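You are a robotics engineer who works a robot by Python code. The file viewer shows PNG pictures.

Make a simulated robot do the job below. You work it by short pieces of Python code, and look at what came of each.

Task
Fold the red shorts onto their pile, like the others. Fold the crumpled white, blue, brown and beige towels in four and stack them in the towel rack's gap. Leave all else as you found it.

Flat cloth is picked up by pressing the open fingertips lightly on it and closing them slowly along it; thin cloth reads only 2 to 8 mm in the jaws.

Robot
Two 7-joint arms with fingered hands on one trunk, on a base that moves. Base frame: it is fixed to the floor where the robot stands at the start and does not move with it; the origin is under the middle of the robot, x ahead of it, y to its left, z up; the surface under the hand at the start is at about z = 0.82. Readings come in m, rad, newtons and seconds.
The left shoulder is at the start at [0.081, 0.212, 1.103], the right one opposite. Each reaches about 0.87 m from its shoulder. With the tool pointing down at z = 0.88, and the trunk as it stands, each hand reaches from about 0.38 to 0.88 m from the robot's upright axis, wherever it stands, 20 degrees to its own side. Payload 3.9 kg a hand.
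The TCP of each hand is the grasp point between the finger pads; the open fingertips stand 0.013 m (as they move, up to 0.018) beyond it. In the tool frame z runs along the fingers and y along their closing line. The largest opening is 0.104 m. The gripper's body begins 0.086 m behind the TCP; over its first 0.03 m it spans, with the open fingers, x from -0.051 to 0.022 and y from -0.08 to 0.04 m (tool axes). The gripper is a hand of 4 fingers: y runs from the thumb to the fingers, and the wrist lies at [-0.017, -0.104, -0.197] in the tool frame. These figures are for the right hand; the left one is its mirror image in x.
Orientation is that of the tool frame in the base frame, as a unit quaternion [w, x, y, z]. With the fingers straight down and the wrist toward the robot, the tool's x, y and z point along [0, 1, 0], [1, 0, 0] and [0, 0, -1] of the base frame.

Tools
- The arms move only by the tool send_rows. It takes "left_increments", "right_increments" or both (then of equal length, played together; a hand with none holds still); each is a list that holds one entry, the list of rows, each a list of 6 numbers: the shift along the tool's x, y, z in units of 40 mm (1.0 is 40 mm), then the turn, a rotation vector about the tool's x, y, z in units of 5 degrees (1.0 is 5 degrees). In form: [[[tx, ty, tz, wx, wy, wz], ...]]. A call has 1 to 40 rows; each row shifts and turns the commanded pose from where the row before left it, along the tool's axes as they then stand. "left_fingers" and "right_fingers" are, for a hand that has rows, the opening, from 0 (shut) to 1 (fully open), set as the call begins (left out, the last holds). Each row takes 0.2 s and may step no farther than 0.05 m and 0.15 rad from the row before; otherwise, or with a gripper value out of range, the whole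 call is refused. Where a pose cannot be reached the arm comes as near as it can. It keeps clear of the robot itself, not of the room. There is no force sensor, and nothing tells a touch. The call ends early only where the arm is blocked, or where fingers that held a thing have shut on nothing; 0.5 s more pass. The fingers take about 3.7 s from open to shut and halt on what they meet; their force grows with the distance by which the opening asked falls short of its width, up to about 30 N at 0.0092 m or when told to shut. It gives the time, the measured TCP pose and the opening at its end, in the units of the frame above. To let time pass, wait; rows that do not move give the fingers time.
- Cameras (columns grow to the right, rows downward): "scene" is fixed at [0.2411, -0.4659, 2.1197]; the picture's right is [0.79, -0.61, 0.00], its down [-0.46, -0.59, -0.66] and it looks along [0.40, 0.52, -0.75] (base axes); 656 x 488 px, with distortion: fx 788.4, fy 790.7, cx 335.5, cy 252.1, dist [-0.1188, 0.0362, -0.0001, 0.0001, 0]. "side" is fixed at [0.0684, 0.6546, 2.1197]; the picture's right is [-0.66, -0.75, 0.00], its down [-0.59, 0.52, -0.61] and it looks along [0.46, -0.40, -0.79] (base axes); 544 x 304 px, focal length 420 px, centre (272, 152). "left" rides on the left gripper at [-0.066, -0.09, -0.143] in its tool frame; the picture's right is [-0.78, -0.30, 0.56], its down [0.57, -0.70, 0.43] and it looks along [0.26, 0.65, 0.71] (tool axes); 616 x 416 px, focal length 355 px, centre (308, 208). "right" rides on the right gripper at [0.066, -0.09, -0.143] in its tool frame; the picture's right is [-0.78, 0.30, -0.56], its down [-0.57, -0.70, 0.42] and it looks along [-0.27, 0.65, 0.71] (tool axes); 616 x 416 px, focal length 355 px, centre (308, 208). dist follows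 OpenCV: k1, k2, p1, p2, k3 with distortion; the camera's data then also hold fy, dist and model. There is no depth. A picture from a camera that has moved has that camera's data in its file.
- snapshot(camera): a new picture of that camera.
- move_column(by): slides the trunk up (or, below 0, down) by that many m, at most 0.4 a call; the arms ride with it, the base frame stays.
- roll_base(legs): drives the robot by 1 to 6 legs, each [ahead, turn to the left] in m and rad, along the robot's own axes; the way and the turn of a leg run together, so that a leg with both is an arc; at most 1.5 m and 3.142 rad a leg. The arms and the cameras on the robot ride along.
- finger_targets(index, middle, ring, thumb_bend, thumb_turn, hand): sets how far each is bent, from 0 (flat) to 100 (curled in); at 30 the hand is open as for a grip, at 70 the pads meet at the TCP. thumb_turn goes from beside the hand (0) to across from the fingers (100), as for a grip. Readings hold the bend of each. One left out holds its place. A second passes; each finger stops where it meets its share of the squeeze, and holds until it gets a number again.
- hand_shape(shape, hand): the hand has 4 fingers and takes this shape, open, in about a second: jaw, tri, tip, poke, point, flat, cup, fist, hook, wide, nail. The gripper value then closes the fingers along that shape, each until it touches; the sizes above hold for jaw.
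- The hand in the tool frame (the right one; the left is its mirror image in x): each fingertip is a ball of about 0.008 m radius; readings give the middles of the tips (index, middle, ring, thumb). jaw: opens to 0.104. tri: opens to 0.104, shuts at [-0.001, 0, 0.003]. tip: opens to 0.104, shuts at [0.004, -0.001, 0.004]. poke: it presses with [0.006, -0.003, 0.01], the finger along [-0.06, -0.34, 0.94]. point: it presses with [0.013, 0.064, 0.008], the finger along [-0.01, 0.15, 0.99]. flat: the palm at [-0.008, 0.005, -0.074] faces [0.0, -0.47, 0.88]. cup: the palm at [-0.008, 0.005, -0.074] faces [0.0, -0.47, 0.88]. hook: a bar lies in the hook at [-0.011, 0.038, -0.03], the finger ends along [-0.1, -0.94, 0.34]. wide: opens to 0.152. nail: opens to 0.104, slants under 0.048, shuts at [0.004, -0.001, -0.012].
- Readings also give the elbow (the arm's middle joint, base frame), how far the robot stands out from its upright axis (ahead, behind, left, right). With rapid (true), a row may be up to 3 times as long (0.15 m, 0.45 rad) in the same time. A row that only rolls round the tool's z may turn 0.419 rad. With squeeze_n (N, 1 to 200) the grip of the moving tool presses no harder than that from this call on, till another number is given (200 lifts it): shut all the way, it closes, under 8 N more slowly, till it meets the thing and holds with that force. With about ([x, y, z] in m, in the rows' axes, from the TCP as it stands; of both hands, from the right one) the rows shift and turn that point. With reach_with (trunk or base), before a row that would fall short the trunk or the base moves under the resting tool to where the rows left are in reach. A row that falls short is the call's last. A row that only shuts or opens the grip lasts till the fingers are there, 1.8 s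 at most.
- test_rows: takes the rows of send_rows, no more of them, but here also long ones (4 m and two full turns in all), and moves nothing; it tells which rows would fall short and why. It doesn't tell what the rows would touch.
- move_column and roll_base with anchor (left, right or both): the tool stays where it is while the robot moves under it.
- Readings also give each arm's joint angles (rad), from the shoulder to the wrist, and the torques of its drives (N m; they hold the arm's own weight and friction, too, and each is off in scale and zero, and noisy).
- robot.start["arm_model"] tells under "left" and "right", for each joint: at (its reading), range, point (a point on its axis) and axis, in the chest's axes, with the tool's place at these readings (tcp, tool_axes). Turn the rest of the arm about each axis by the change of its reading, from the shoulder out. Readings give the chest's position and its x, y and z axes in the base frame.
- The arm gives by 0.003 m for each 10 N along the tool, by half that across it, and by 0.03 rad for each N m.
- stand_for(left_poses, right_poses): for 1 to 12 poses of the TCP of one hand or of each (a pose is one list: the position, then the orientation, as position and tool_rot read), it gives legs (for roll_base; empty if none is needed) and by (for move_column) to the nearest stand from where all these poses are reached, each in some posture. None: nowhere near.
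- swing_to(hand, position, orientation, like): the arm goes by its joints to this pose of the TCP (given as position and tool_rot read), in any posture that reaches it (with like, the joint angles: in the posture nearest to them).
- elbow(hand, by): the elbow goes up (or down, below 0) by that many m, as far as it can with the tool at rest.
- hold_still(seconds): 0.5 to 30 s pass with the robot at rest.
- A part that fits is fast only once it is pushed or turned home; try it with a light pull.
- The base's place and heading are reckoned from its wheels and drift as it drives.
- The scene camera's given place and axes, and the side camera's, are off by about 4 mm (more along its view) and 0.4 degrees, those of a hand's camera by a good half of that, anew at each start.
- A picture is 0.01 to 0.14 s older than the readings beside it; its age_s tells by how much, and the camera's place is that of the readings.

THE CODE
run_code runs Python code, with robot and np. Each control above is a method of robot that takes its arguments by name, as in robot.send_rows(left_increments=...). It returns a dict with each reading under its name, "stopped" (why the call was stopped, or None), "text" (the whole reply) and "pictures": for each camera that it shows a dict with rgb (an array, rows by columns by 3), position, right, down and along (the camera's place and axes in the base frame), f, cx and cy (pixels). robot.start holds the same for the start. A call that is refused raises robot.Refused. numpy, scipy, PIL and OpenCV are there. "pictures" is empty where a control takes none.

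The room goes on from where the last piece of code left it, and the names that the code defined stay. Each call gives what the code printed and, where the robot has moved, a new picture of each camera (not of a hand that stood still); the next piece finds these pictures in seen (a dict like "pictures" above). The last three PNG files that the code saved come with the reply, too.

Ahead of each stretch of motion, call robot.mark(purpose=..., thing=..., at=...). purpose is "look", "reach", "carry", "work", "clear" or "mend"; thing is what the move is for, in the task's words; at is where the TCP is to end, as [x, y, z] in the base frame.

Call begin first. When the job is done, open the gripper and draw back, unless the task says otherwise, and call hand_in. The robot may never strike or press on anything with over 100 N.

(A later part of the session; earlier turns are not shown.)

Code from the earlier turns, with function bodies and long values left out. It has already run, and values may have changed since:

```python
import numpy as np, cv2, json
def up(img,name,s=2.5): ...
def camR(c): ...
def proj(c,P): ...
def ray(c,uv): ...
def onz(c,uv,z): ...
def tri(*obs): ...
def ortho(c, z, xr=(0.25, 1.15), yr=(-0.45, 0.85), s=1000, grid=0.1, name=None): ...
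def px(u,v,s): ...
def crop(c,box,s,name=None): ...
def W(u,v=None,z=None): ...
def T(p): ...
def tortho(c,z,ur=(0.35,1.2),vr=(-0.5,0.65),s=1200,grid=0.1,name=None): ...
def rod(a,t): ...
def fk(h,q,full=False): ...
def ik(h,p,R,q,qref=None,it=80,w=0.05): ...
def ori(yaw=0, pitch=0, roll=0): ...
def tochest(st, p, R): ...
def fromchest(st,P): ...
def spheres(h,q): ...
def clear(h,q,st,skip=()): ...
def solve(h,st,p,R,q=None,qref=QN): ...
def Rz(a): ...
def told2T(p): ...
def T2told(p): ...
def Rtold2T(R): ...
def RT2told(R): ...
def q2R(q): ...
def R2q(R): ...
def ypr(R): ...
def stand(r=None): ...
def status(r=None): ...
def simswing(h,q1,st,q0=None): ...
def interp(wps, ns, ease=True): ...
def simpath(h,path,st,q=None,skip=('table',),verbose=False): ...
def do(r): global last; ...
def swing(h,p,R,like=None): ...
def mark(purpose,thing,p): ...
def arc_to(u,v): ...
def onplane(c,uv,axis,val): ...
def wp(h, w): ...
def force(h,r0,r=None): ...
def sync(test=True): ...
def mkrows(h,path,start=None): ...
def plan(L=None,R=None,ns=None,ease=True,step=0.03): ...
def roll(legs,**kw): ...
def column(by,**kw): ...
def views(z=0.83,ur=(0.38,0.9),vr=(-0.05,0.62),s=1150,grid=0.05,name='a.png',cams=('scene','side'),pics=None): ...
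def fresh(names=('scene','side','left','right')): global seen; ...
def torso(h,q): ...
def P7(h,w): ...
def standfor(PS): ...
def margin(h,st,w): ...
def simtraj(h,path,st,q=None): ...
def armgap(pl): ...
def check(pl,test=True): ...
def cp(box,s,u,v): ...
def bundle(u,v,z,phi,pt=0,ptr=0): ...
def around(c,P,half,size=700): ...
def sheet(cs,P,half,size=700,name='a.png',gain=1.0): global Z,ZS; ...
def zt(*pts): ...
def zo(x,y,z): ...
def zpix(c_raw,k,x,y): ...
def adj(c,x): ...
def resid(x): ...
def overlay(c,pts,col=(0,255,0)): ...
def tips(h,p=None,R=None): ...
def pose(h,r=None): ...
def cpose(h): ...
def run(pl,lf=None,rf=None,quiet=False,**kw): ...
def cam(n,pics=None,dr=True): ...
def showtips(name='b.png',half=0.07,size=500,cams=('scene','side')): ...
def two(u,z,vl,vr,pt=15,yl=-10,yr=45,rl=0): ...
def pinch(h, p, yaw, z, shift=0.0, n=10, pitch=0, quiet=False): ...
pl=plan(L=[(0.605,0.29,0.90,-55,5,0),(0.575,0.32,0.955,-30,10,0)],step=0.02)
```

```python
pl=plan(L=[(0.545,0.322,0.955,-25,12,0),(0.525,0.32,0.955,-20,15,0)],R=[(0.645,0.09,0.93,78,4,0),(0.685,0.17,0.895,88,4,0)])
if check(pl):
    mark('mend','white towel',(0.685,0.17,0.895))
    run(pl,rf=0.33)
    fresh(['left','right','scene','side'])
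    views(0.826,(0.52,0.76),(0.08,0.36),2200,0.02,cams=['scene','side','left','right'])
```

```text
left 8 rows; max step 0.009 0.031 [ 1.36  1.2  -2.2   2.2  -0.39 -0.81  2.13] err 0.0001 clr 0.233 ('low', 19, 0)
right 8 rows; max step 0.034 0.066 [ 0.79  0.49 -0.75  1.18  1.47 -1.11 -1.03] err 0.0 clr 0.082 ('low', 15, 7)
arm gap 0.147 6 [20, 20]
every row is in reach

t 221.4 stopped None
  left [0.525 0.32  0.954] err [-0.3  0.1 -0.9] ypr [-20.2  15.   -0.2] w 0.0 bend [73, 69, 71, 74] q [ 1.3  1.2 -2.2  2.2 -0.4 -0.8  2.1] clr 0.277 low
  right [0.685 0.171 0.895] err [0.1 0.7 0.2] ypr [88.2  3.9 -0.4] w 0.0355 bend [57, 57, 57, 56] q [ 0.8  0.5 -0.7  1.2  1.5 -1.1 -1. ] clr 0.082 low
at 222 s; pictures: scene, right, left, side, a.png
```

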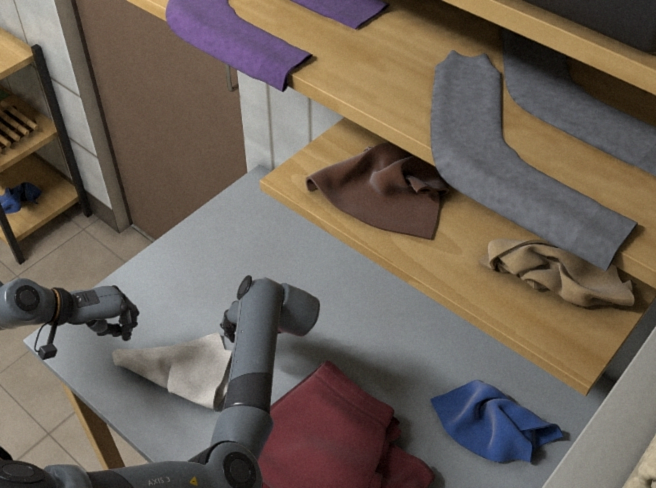

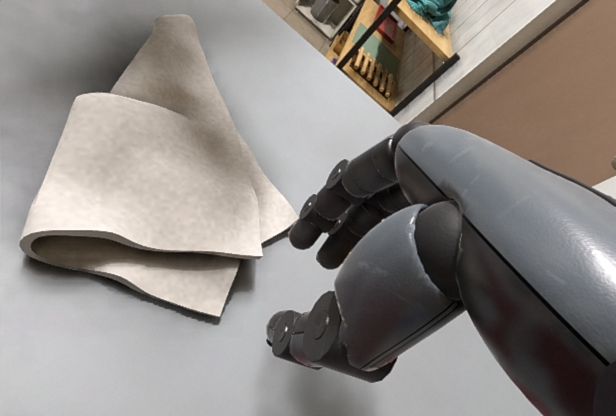

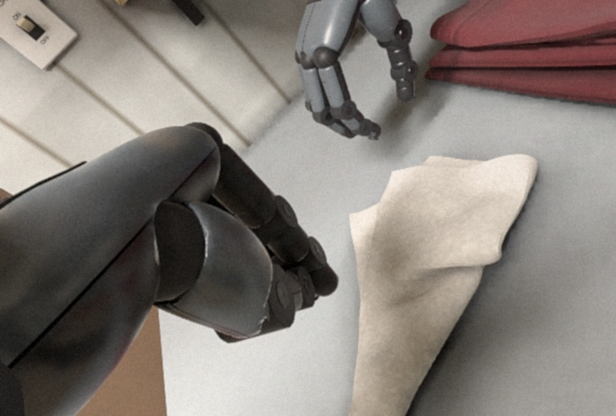

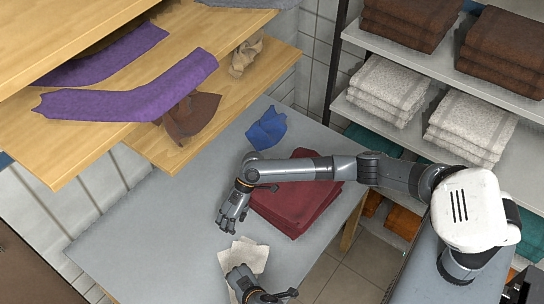

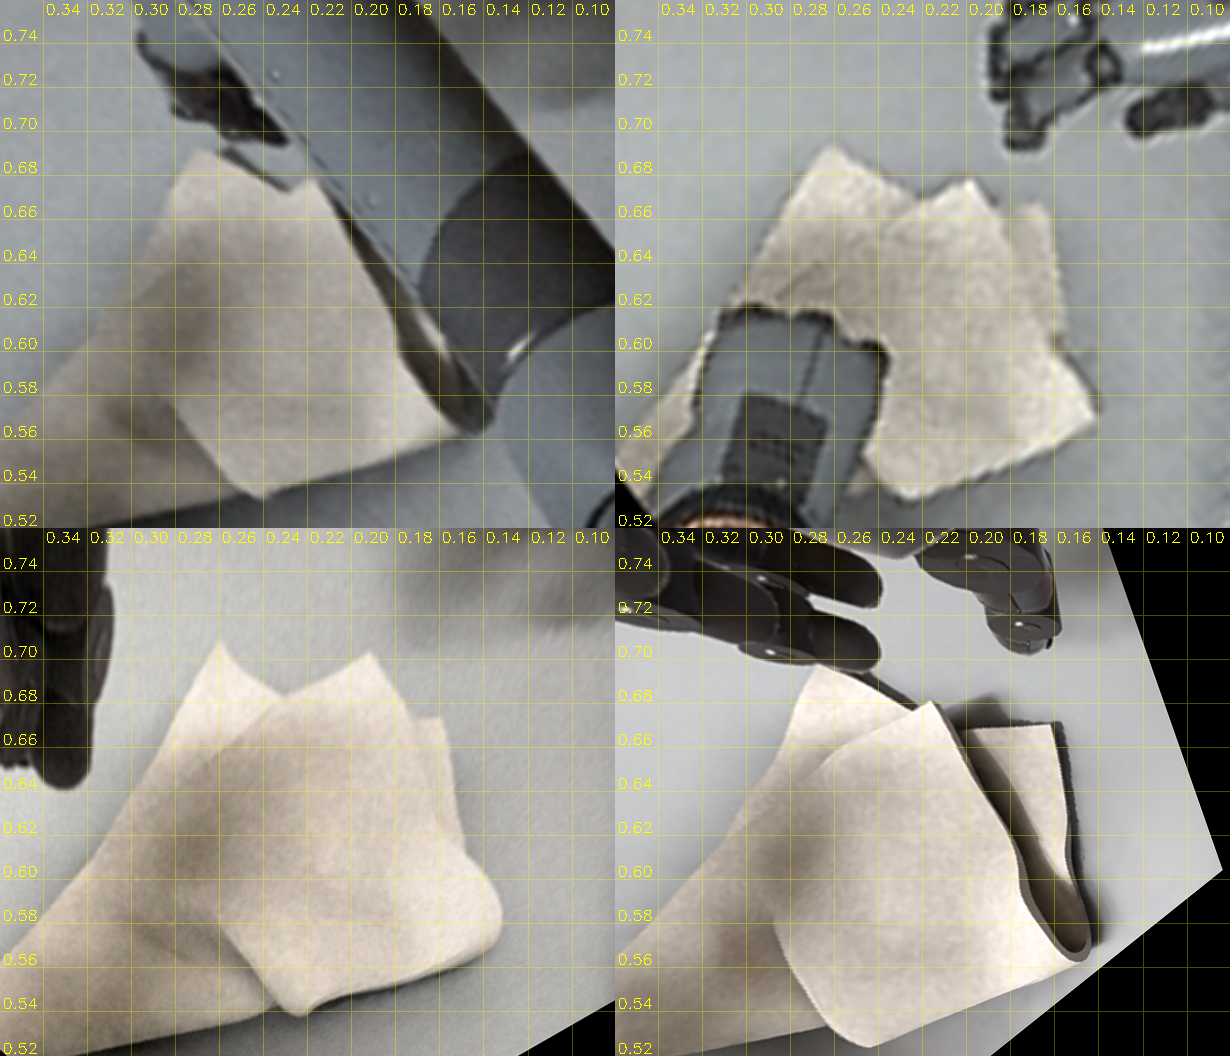

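```python
views(0.828,(0.44,0.74),(0.14,0.44),2100,0.02,cams=['scene','side','left','right'])
cs=[cam(n) for n in ['scene','side','left','right']]
sheet([cs[0],cs[3]],np.array([0.52,0.36,0.83]),0.07,size=600,name='b.png')
```

```text
at 222 s; pictures: a.png, b.png
```

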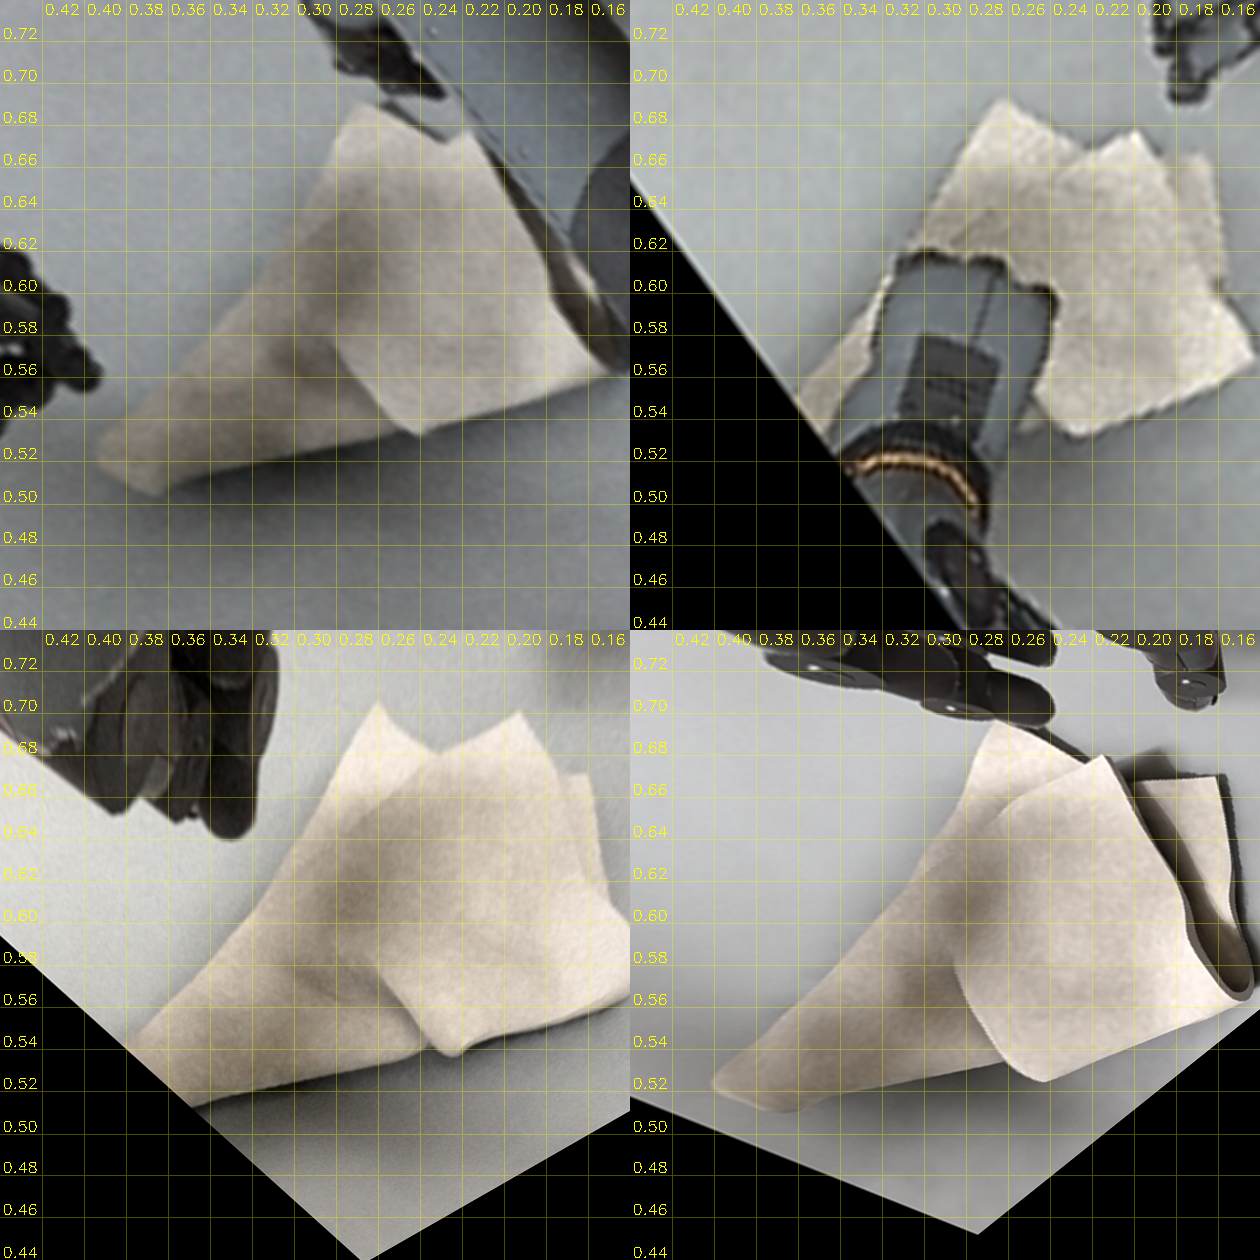

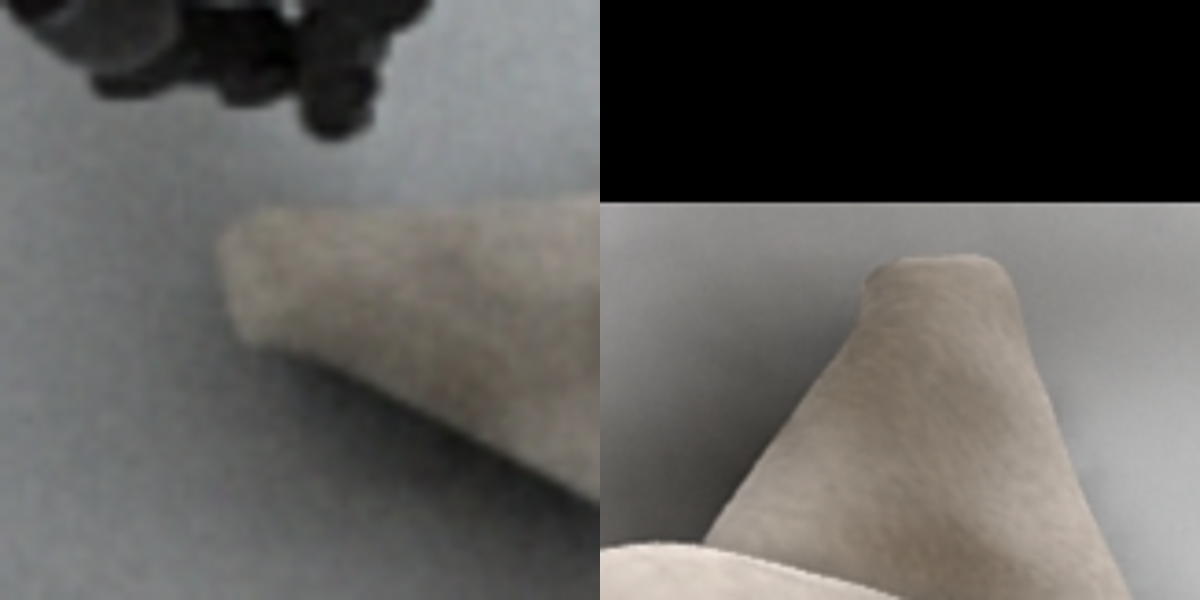

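```python
print({k:[round(x,2) for x in j['range']] for k,j in enumerate(robot.start['arm_model']['left']['joints'])} if 'joints' in robot.start['arm_model']['left'] else robot.start['arm_model']['left'].keys())
pl=plan(L=[(0.527,0.355,0.90,0,6,0),(0.528,0.358,0.862,8,3,0)])
if check(pl):
    mark('mend','white towel',(0.528,0.358,0.8355))
    run(pl,lf=0.55)
    fresh(['left','right','scene'])
    views(0.828,(0.46,0.60),(0.28,0.44),3800,0.02,cams=['scene','left'])
    print(tips('left'))
```

```text
dict_keys(['at', 'range', 'point', 'axis', 'slides', 'tcp', 'tool_axes'])
left 7 rows; max step 0.021 0.089 [ 1.23  0.96 -2.14  2.03  0.06 -1.06  2.26] err 0.0 clr 0.285 ('low', 19, 0)
arm gap 0.146 1 [20, 20]
every row is in reach

t 223.4 stopped None
  left [0.528 0.358 0.861] err [ 0.3  0.4 -0.9] ypr [8.1 2.9 0.1] w 0.0566 bend [48, 48, 48, 50] q [ 1.2  1.  -2.2  2.   0.1 -1.   2.3] clr 0.318 low
[[0.565 0.353 0.859]
 [0.563 0.374 0.859]
 [0.56  0.397 0.863]
 [0.491 0.353 0.858]]
at 223 s; pictures: scene, left, side, a.png
```

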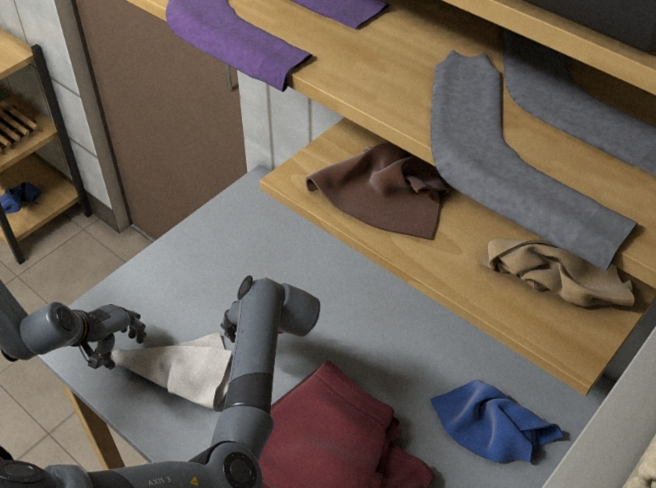

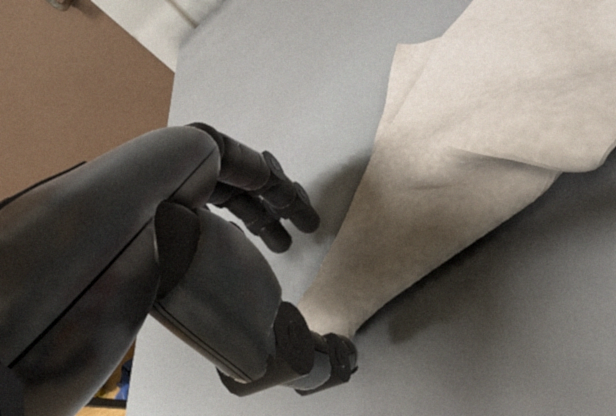

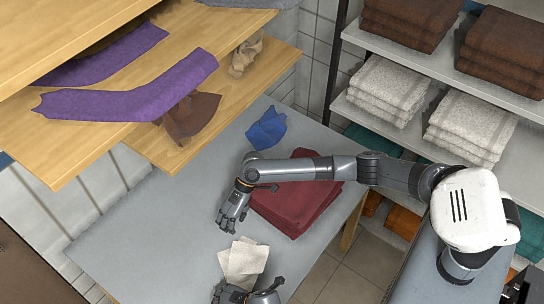

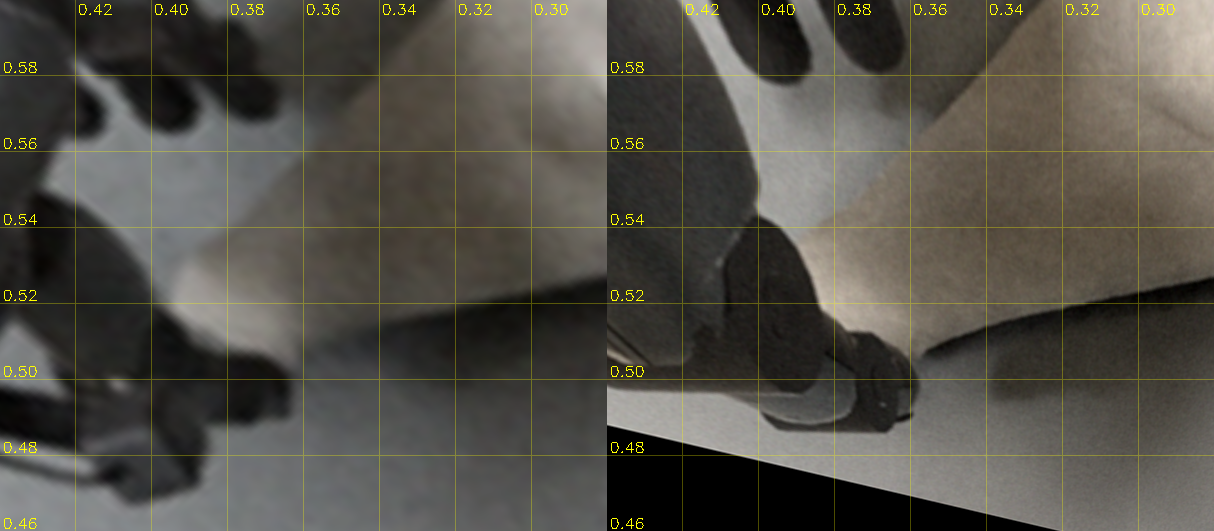

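```python
run(plan(L=[(0.531,0.362,0.8355,10,3,0)],ns=[3]))
run(plan(L=[(0.531,0.362,0.8355,10,3,0)],ns=[12],ease=False),lf=0)
run(plan(L=[(0.533,0.36,0.865,8,4,0)],ns=[3]))
fresh(['left','right','scene'])
sheet([cam('left'),cam('right'),cam('scene')],np.array([0.535,0.35,0.85]),0.07,size=600)
```

```text
t 224.4 stopped None
  left [0.531 0.361 0.837] err [ 0.1 -0.6  1.5] ypr [ 9.8  2.6 -0. ] w 0.0566 bend [48, 48, 48, 50] q [ 1.2  0.9 -2.1  1.9  0.1 -1.   2.3] clr 0.333 low
t 229.9 stopped None
  left [0.53  0.361 0.838] err [-0.7 -1.4  2.2] ypr [ 9.8  2.7 -0.1] w 0.0 bend [70, 71, 72, 70] q [ 1.2  0.9 -2.1  1.9  0.1 -1.   2.3] clr 0.333 low
t 230.9 stopped None
  left [0.533 0.361 0.865] err [ 0.1  0.9 -0.5] ypr [8.1 4.1 0.2] w 0.0 bend [70, 71, 72, 70] q [ 1.2  1.  -2.1  2.   0.  -1.   2.3] clr 0.315 low
at 231 s; pictures: scene, left, side, a.png
```

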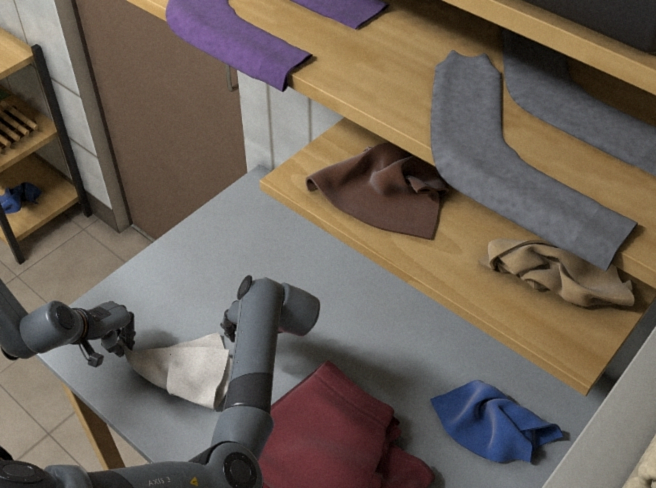

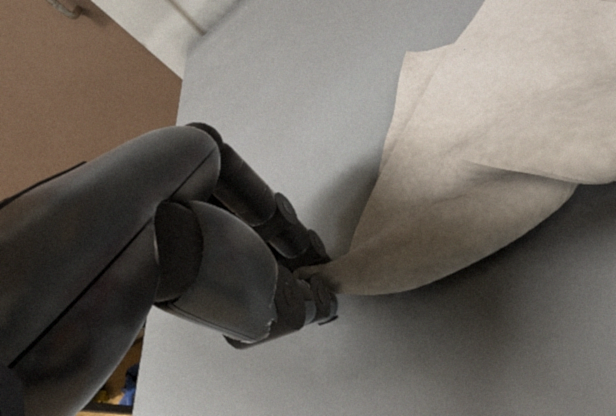

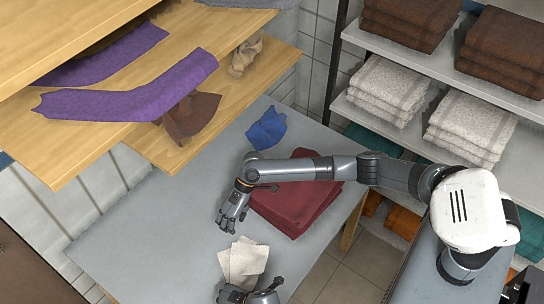

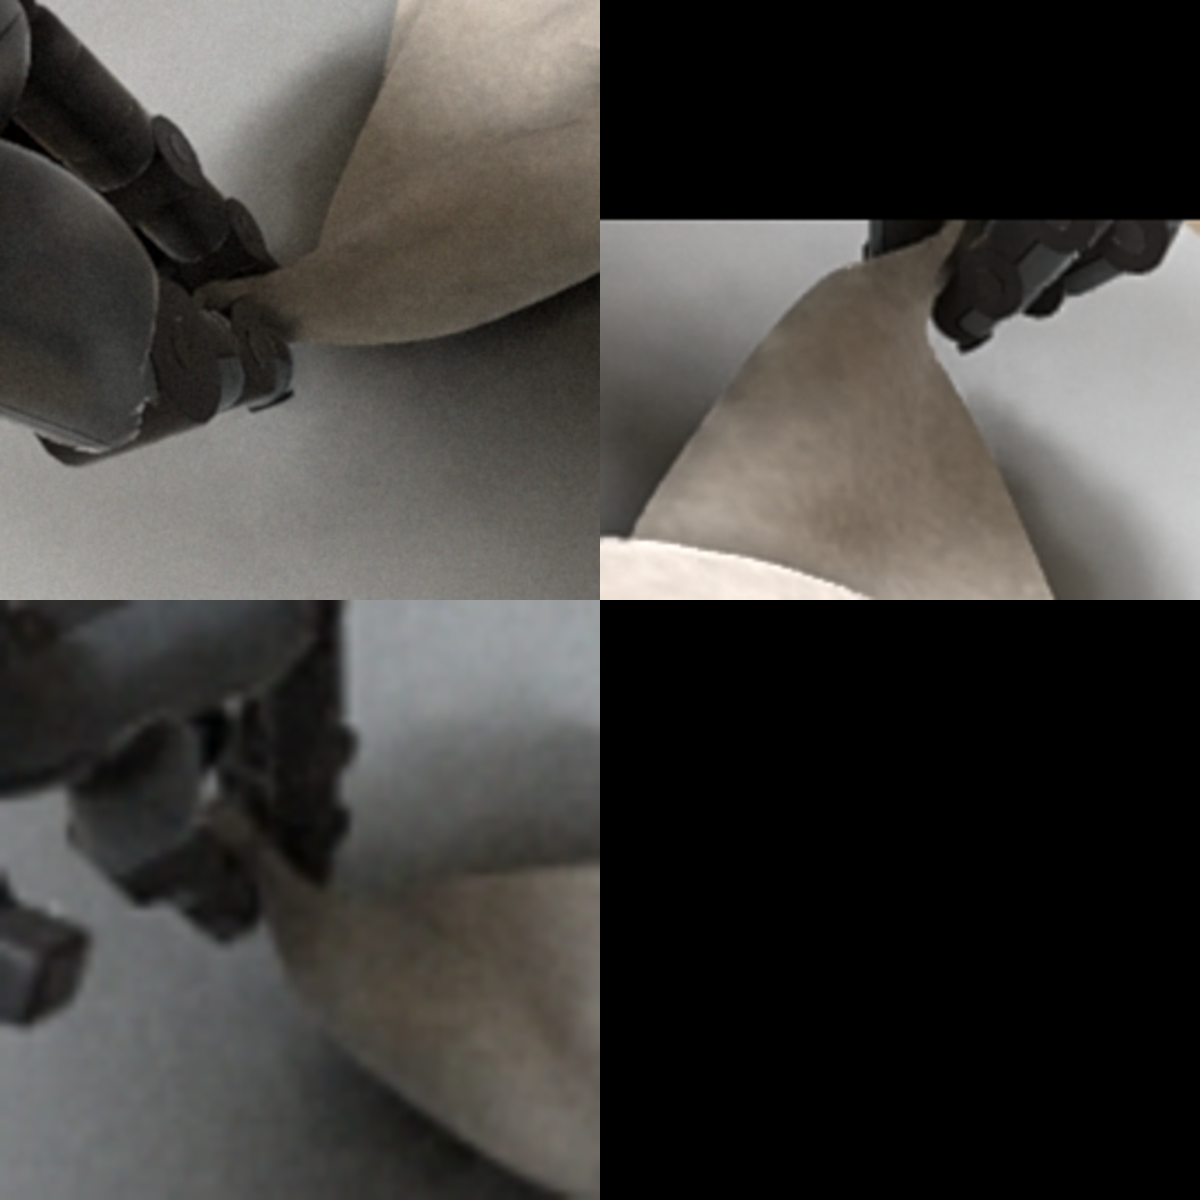

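```python
pl=plan(L=[(0.545,0.35,0.92,0,8,0),(0.56,0.345,0.975,-8,12,0)],step=0.02)
if check(pl):
    run(pl)
    fresh(['left','right','scene','side'])
    cs=[cam(n) for n in ['scene','side','left','right']]
    sheet(cs,np.array([0.63,0.25,0.86]),0.13,size=700,name='b.png')
    views(0.826,(0.54,0.76),(0.12,0.38),2200,0.02,cams=['scene','side','left','right'])
```

```text
left 6 rows; max step 0.022 0.060 [ 1.44  1.2  -2.16  2.22 -0.09 -0.9   2.09] err 0.0 clr 0.247 ('low', 20, 5)
arm gap 0.14 3 [20, 20]
every row is in reach

t 232.8 stopped None
  left [0.56  0.345 0.974] err [-0.  -0.3 -1.4] ypr [-8.1 12.1 -0. ] w 0.0 bend [70, 71, 72, 70] q [ 1.4  1.2 -2.2  2.2 -0.1 -0.9  2.1] clr 0.243 low
at 233 s; pictures: scene, left, side, b.png, a.png
```

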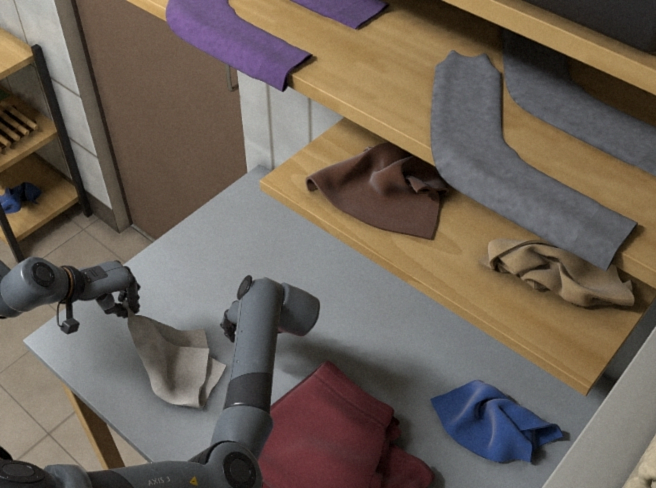

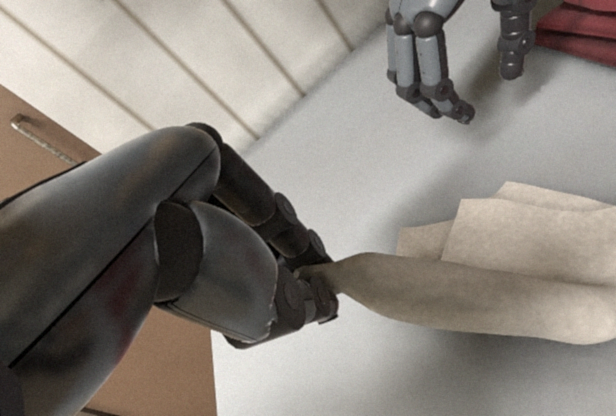

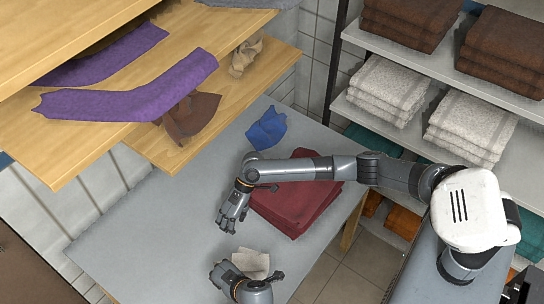

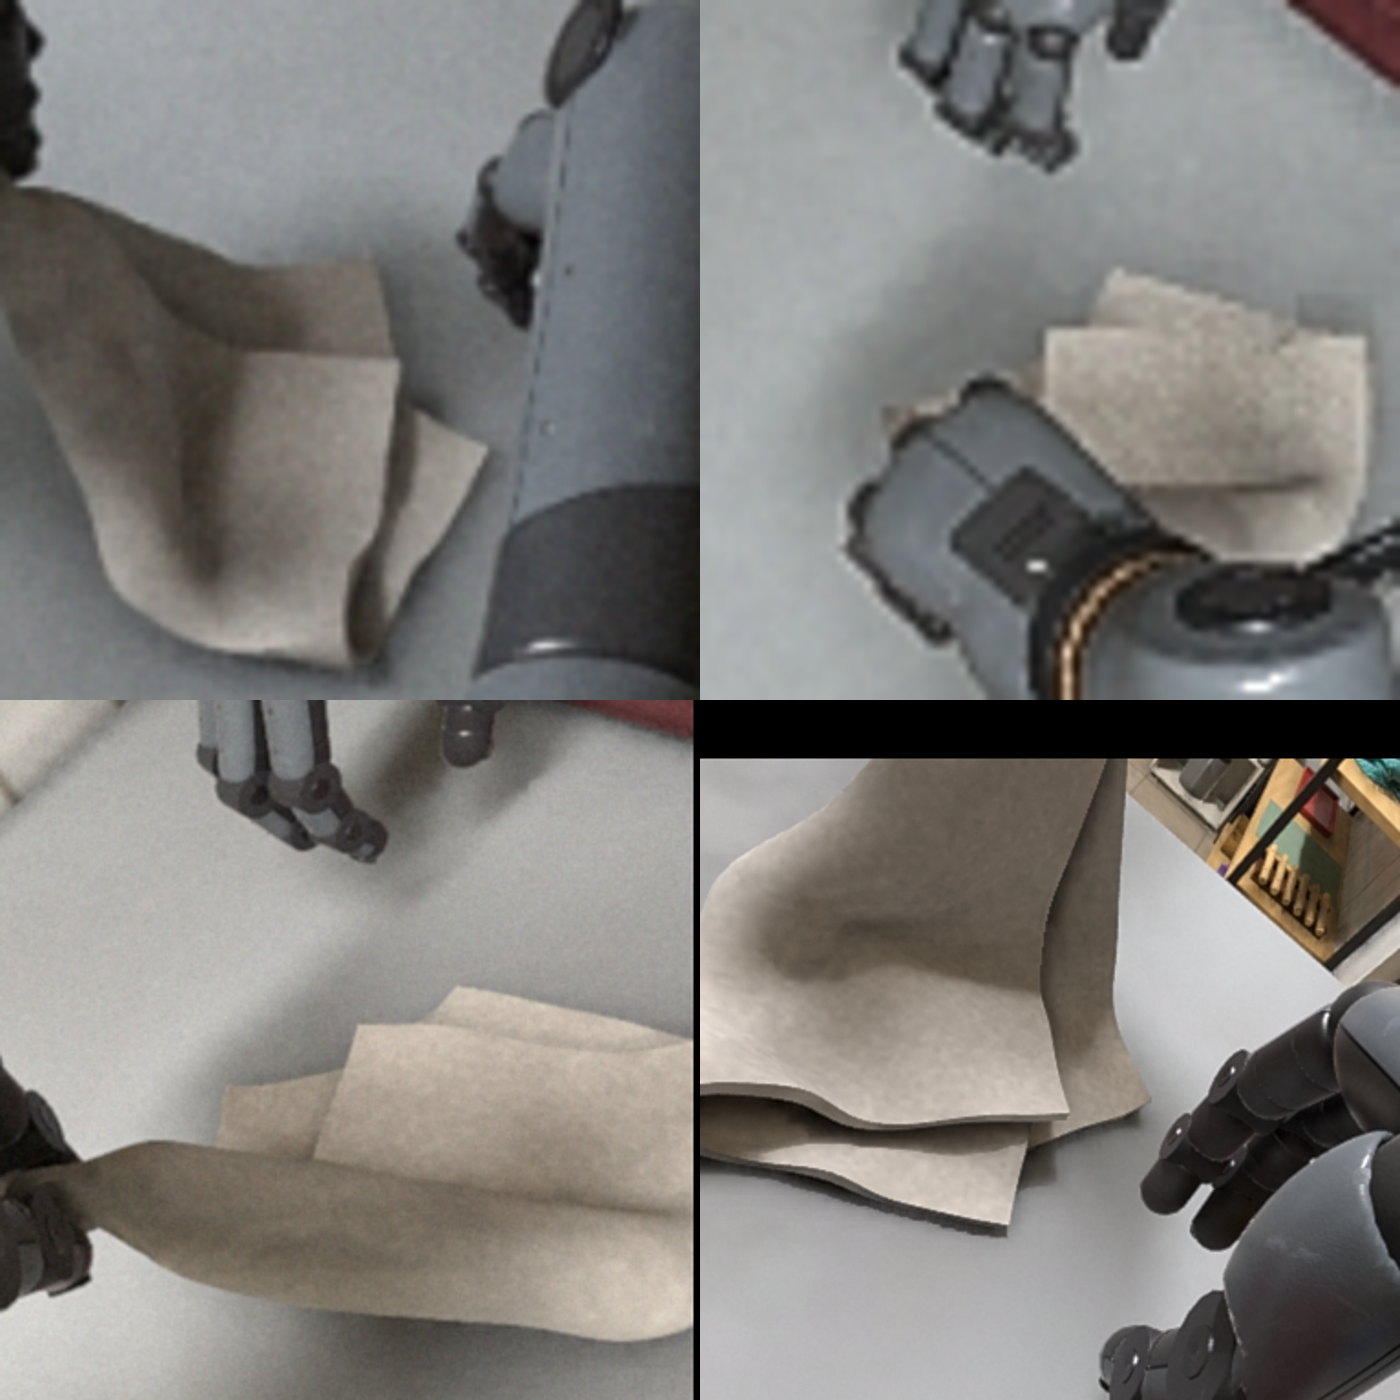

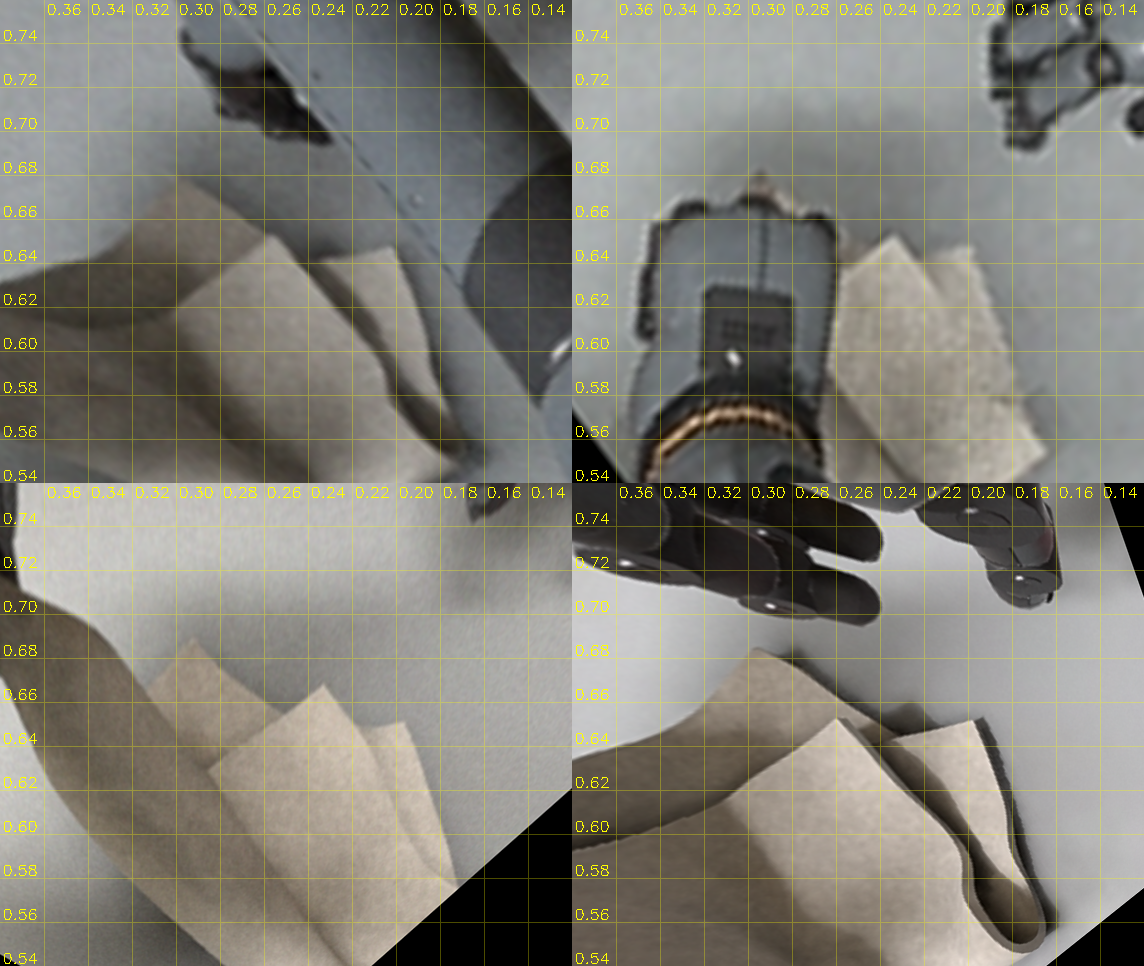

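```python
print(ori(0,0,50).round(2))
pl=plan(L=[(0.585,0.345,1.08,-5,18,0),(0.60,0.35,1.18,-5,25,0)],R=[(0.66,0.155,0.95,50,6,20),(0.61,0.15,0.99,10,10,45)])
if check(pl):
    mark('mend','white towel',(0.60,0.35,1.18))
    run(pl,rf=0.42)
    do(robot.hold_still(1.0))
    fresh(['left','right','scene','side'])
    cs=[cam(n) for n in ['scene','side','left','right']]
    sheet(cs,np.array([0.60,0.34,1.0]),0.2,size=700)
```

```text
[[ 0.    1.    0.  ]
 [ 0.64  0.    0.77]
 [ 0.77  0.   -0.64]]
left 17 rows; max step 0.016 0.017 [ 1.79  1.49 -2.04  2.47  0.2  -0.94  1.88] err 0.0002 clr 0.21 ('sock', 19, 16)
right 17 rows; max step 0.009 0.106 [ 0.05  0.61 -0.43  2.02  0.84 -0.68  0.61] err 0.0002 clr 0.083 ('low', 15, 0)
arm gap 0.149 0 [20, 20]
every row is in reach

t 236.7 stopped None
  left [0.599 0.349 1.179] err [-0.6 -0.6 -1.1] ypr [-4.9 25.  -0.1] w 0.0 bend [69, 71, 72, 70] q [ 1.8  1.5 -2.   2.4  0.2 -0.9  1.9] clr 0.208 sock
  right [0.61  0.15  0.991] err [0.3 0.4 1. ] ypr [10.3 10.1 44.8] w 0.0429 bend [53, 53, 53, 55] q [ 0.1  0.6 -0.4  2.   0.8 -0.7  0.6] clr 0.176 low
Traceback (most recent call last):
  File "code103", line 6, in <module>
    do(robot.hold_still(1.0))
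       ~~~~~~~~~~~~~~~~^^^^^
TypeError: Robot.__getattr__.<locals>.call() takes 0 positional arguments but 1 was given
at 237 s; pictures: scene, right, left, side
```

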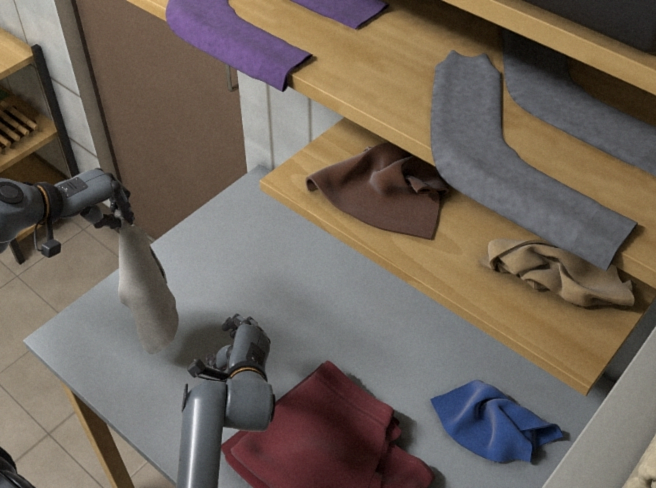

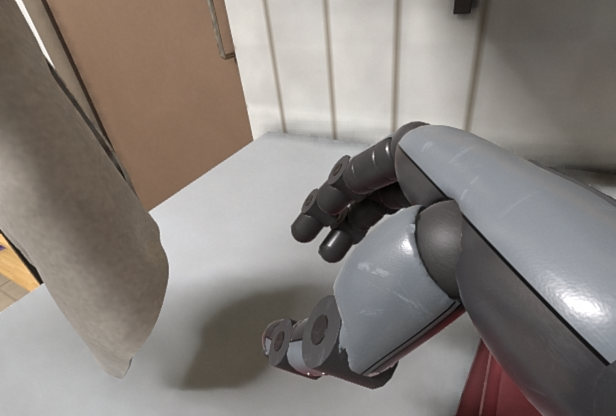

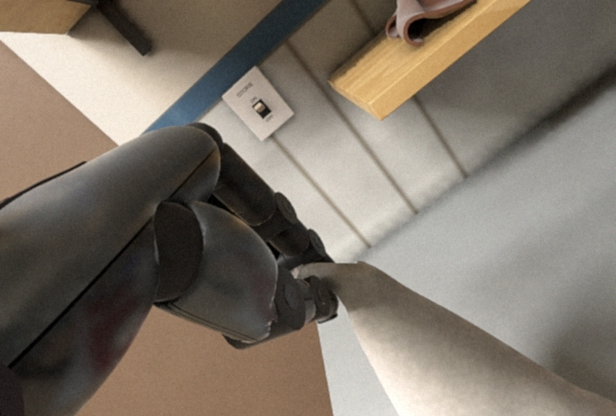

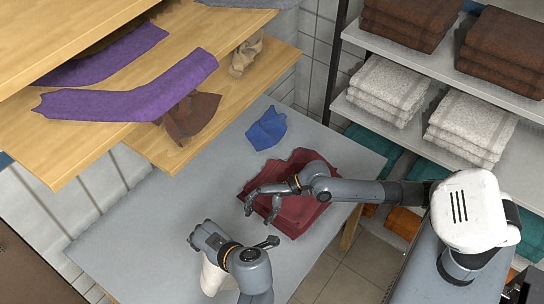

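```python
fresh(['left','right','scene','side'])
cs=[cam(n) for n in ['scene','side','left','right']]
sheet([cs[0],cs[1],cs[3]],np.array([0.60,0.34,1.0]),0.18,size=700,gain=1.3)
```

```text
at 238 s; pictures: a.png
```

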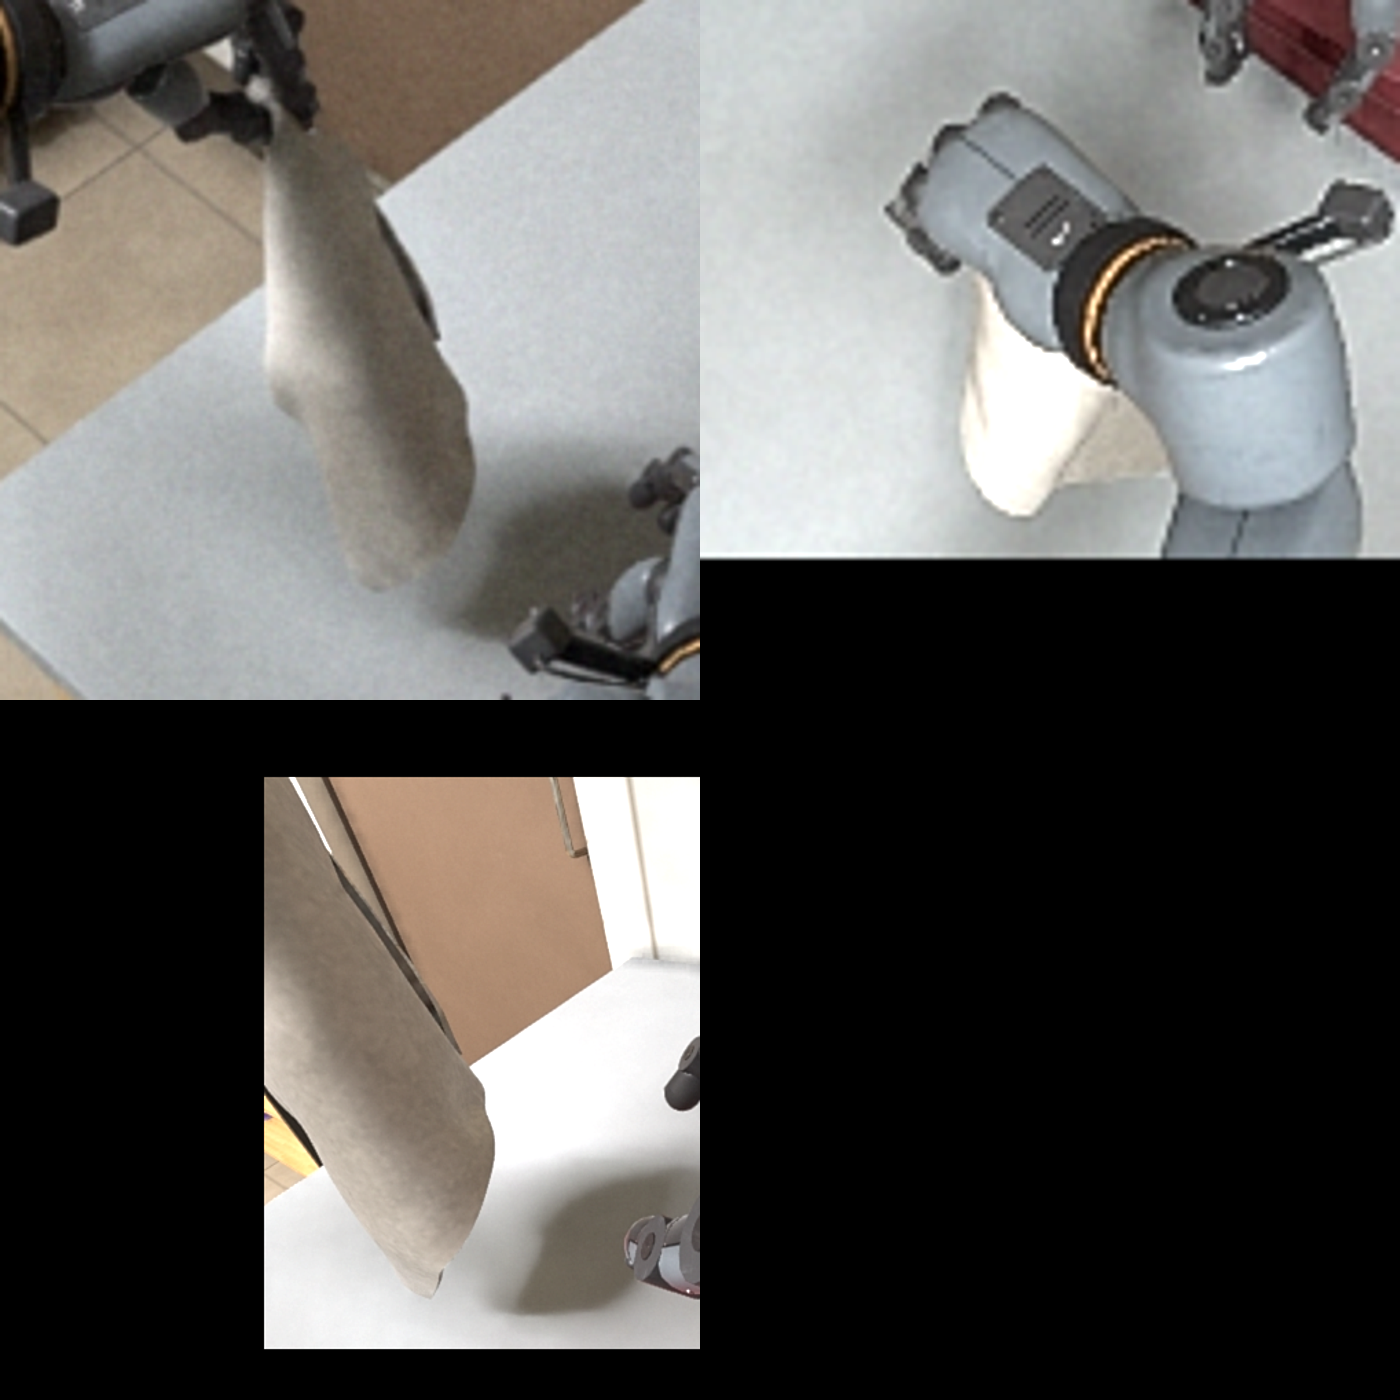

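```python
pl=plan(L=[(0.60,0.36,1.18,-70,22,0)])
if check(pl):
    run(pl)
    do(robot.hold_still(seconds=1.5))
    fresh(['left','right','scene','side'])
    cs=[cam(n) for n in ['scene','side','left','right']]
    sheet(cs,np.array([0.60,0.34,0.98]),0.16,size=700,gain=1.15)
```

```text
left 12 rows; max step 0.001 0.123 [ 1.95  1.46 -2.3   1.88  0.16  0.63  1.32] err 0.0002 clr 0.152 ('sock', 15, 11)
arm gap 0.224 0 [21, 21]
every row is in reach

t 241.2 stopped None
  left [0.601 0.36  1.179] err [ 0.9  0.  -1.1] ypr [-69.9  22.2  -0. ] w 0.0 bend [69, 71, 72, 70] q [ 1.8  1.5 -2.2  1.8  0.1  0.7  1.4] clr 0.147 sock
at 243 s; pictures: scene, left, side, a.png
```

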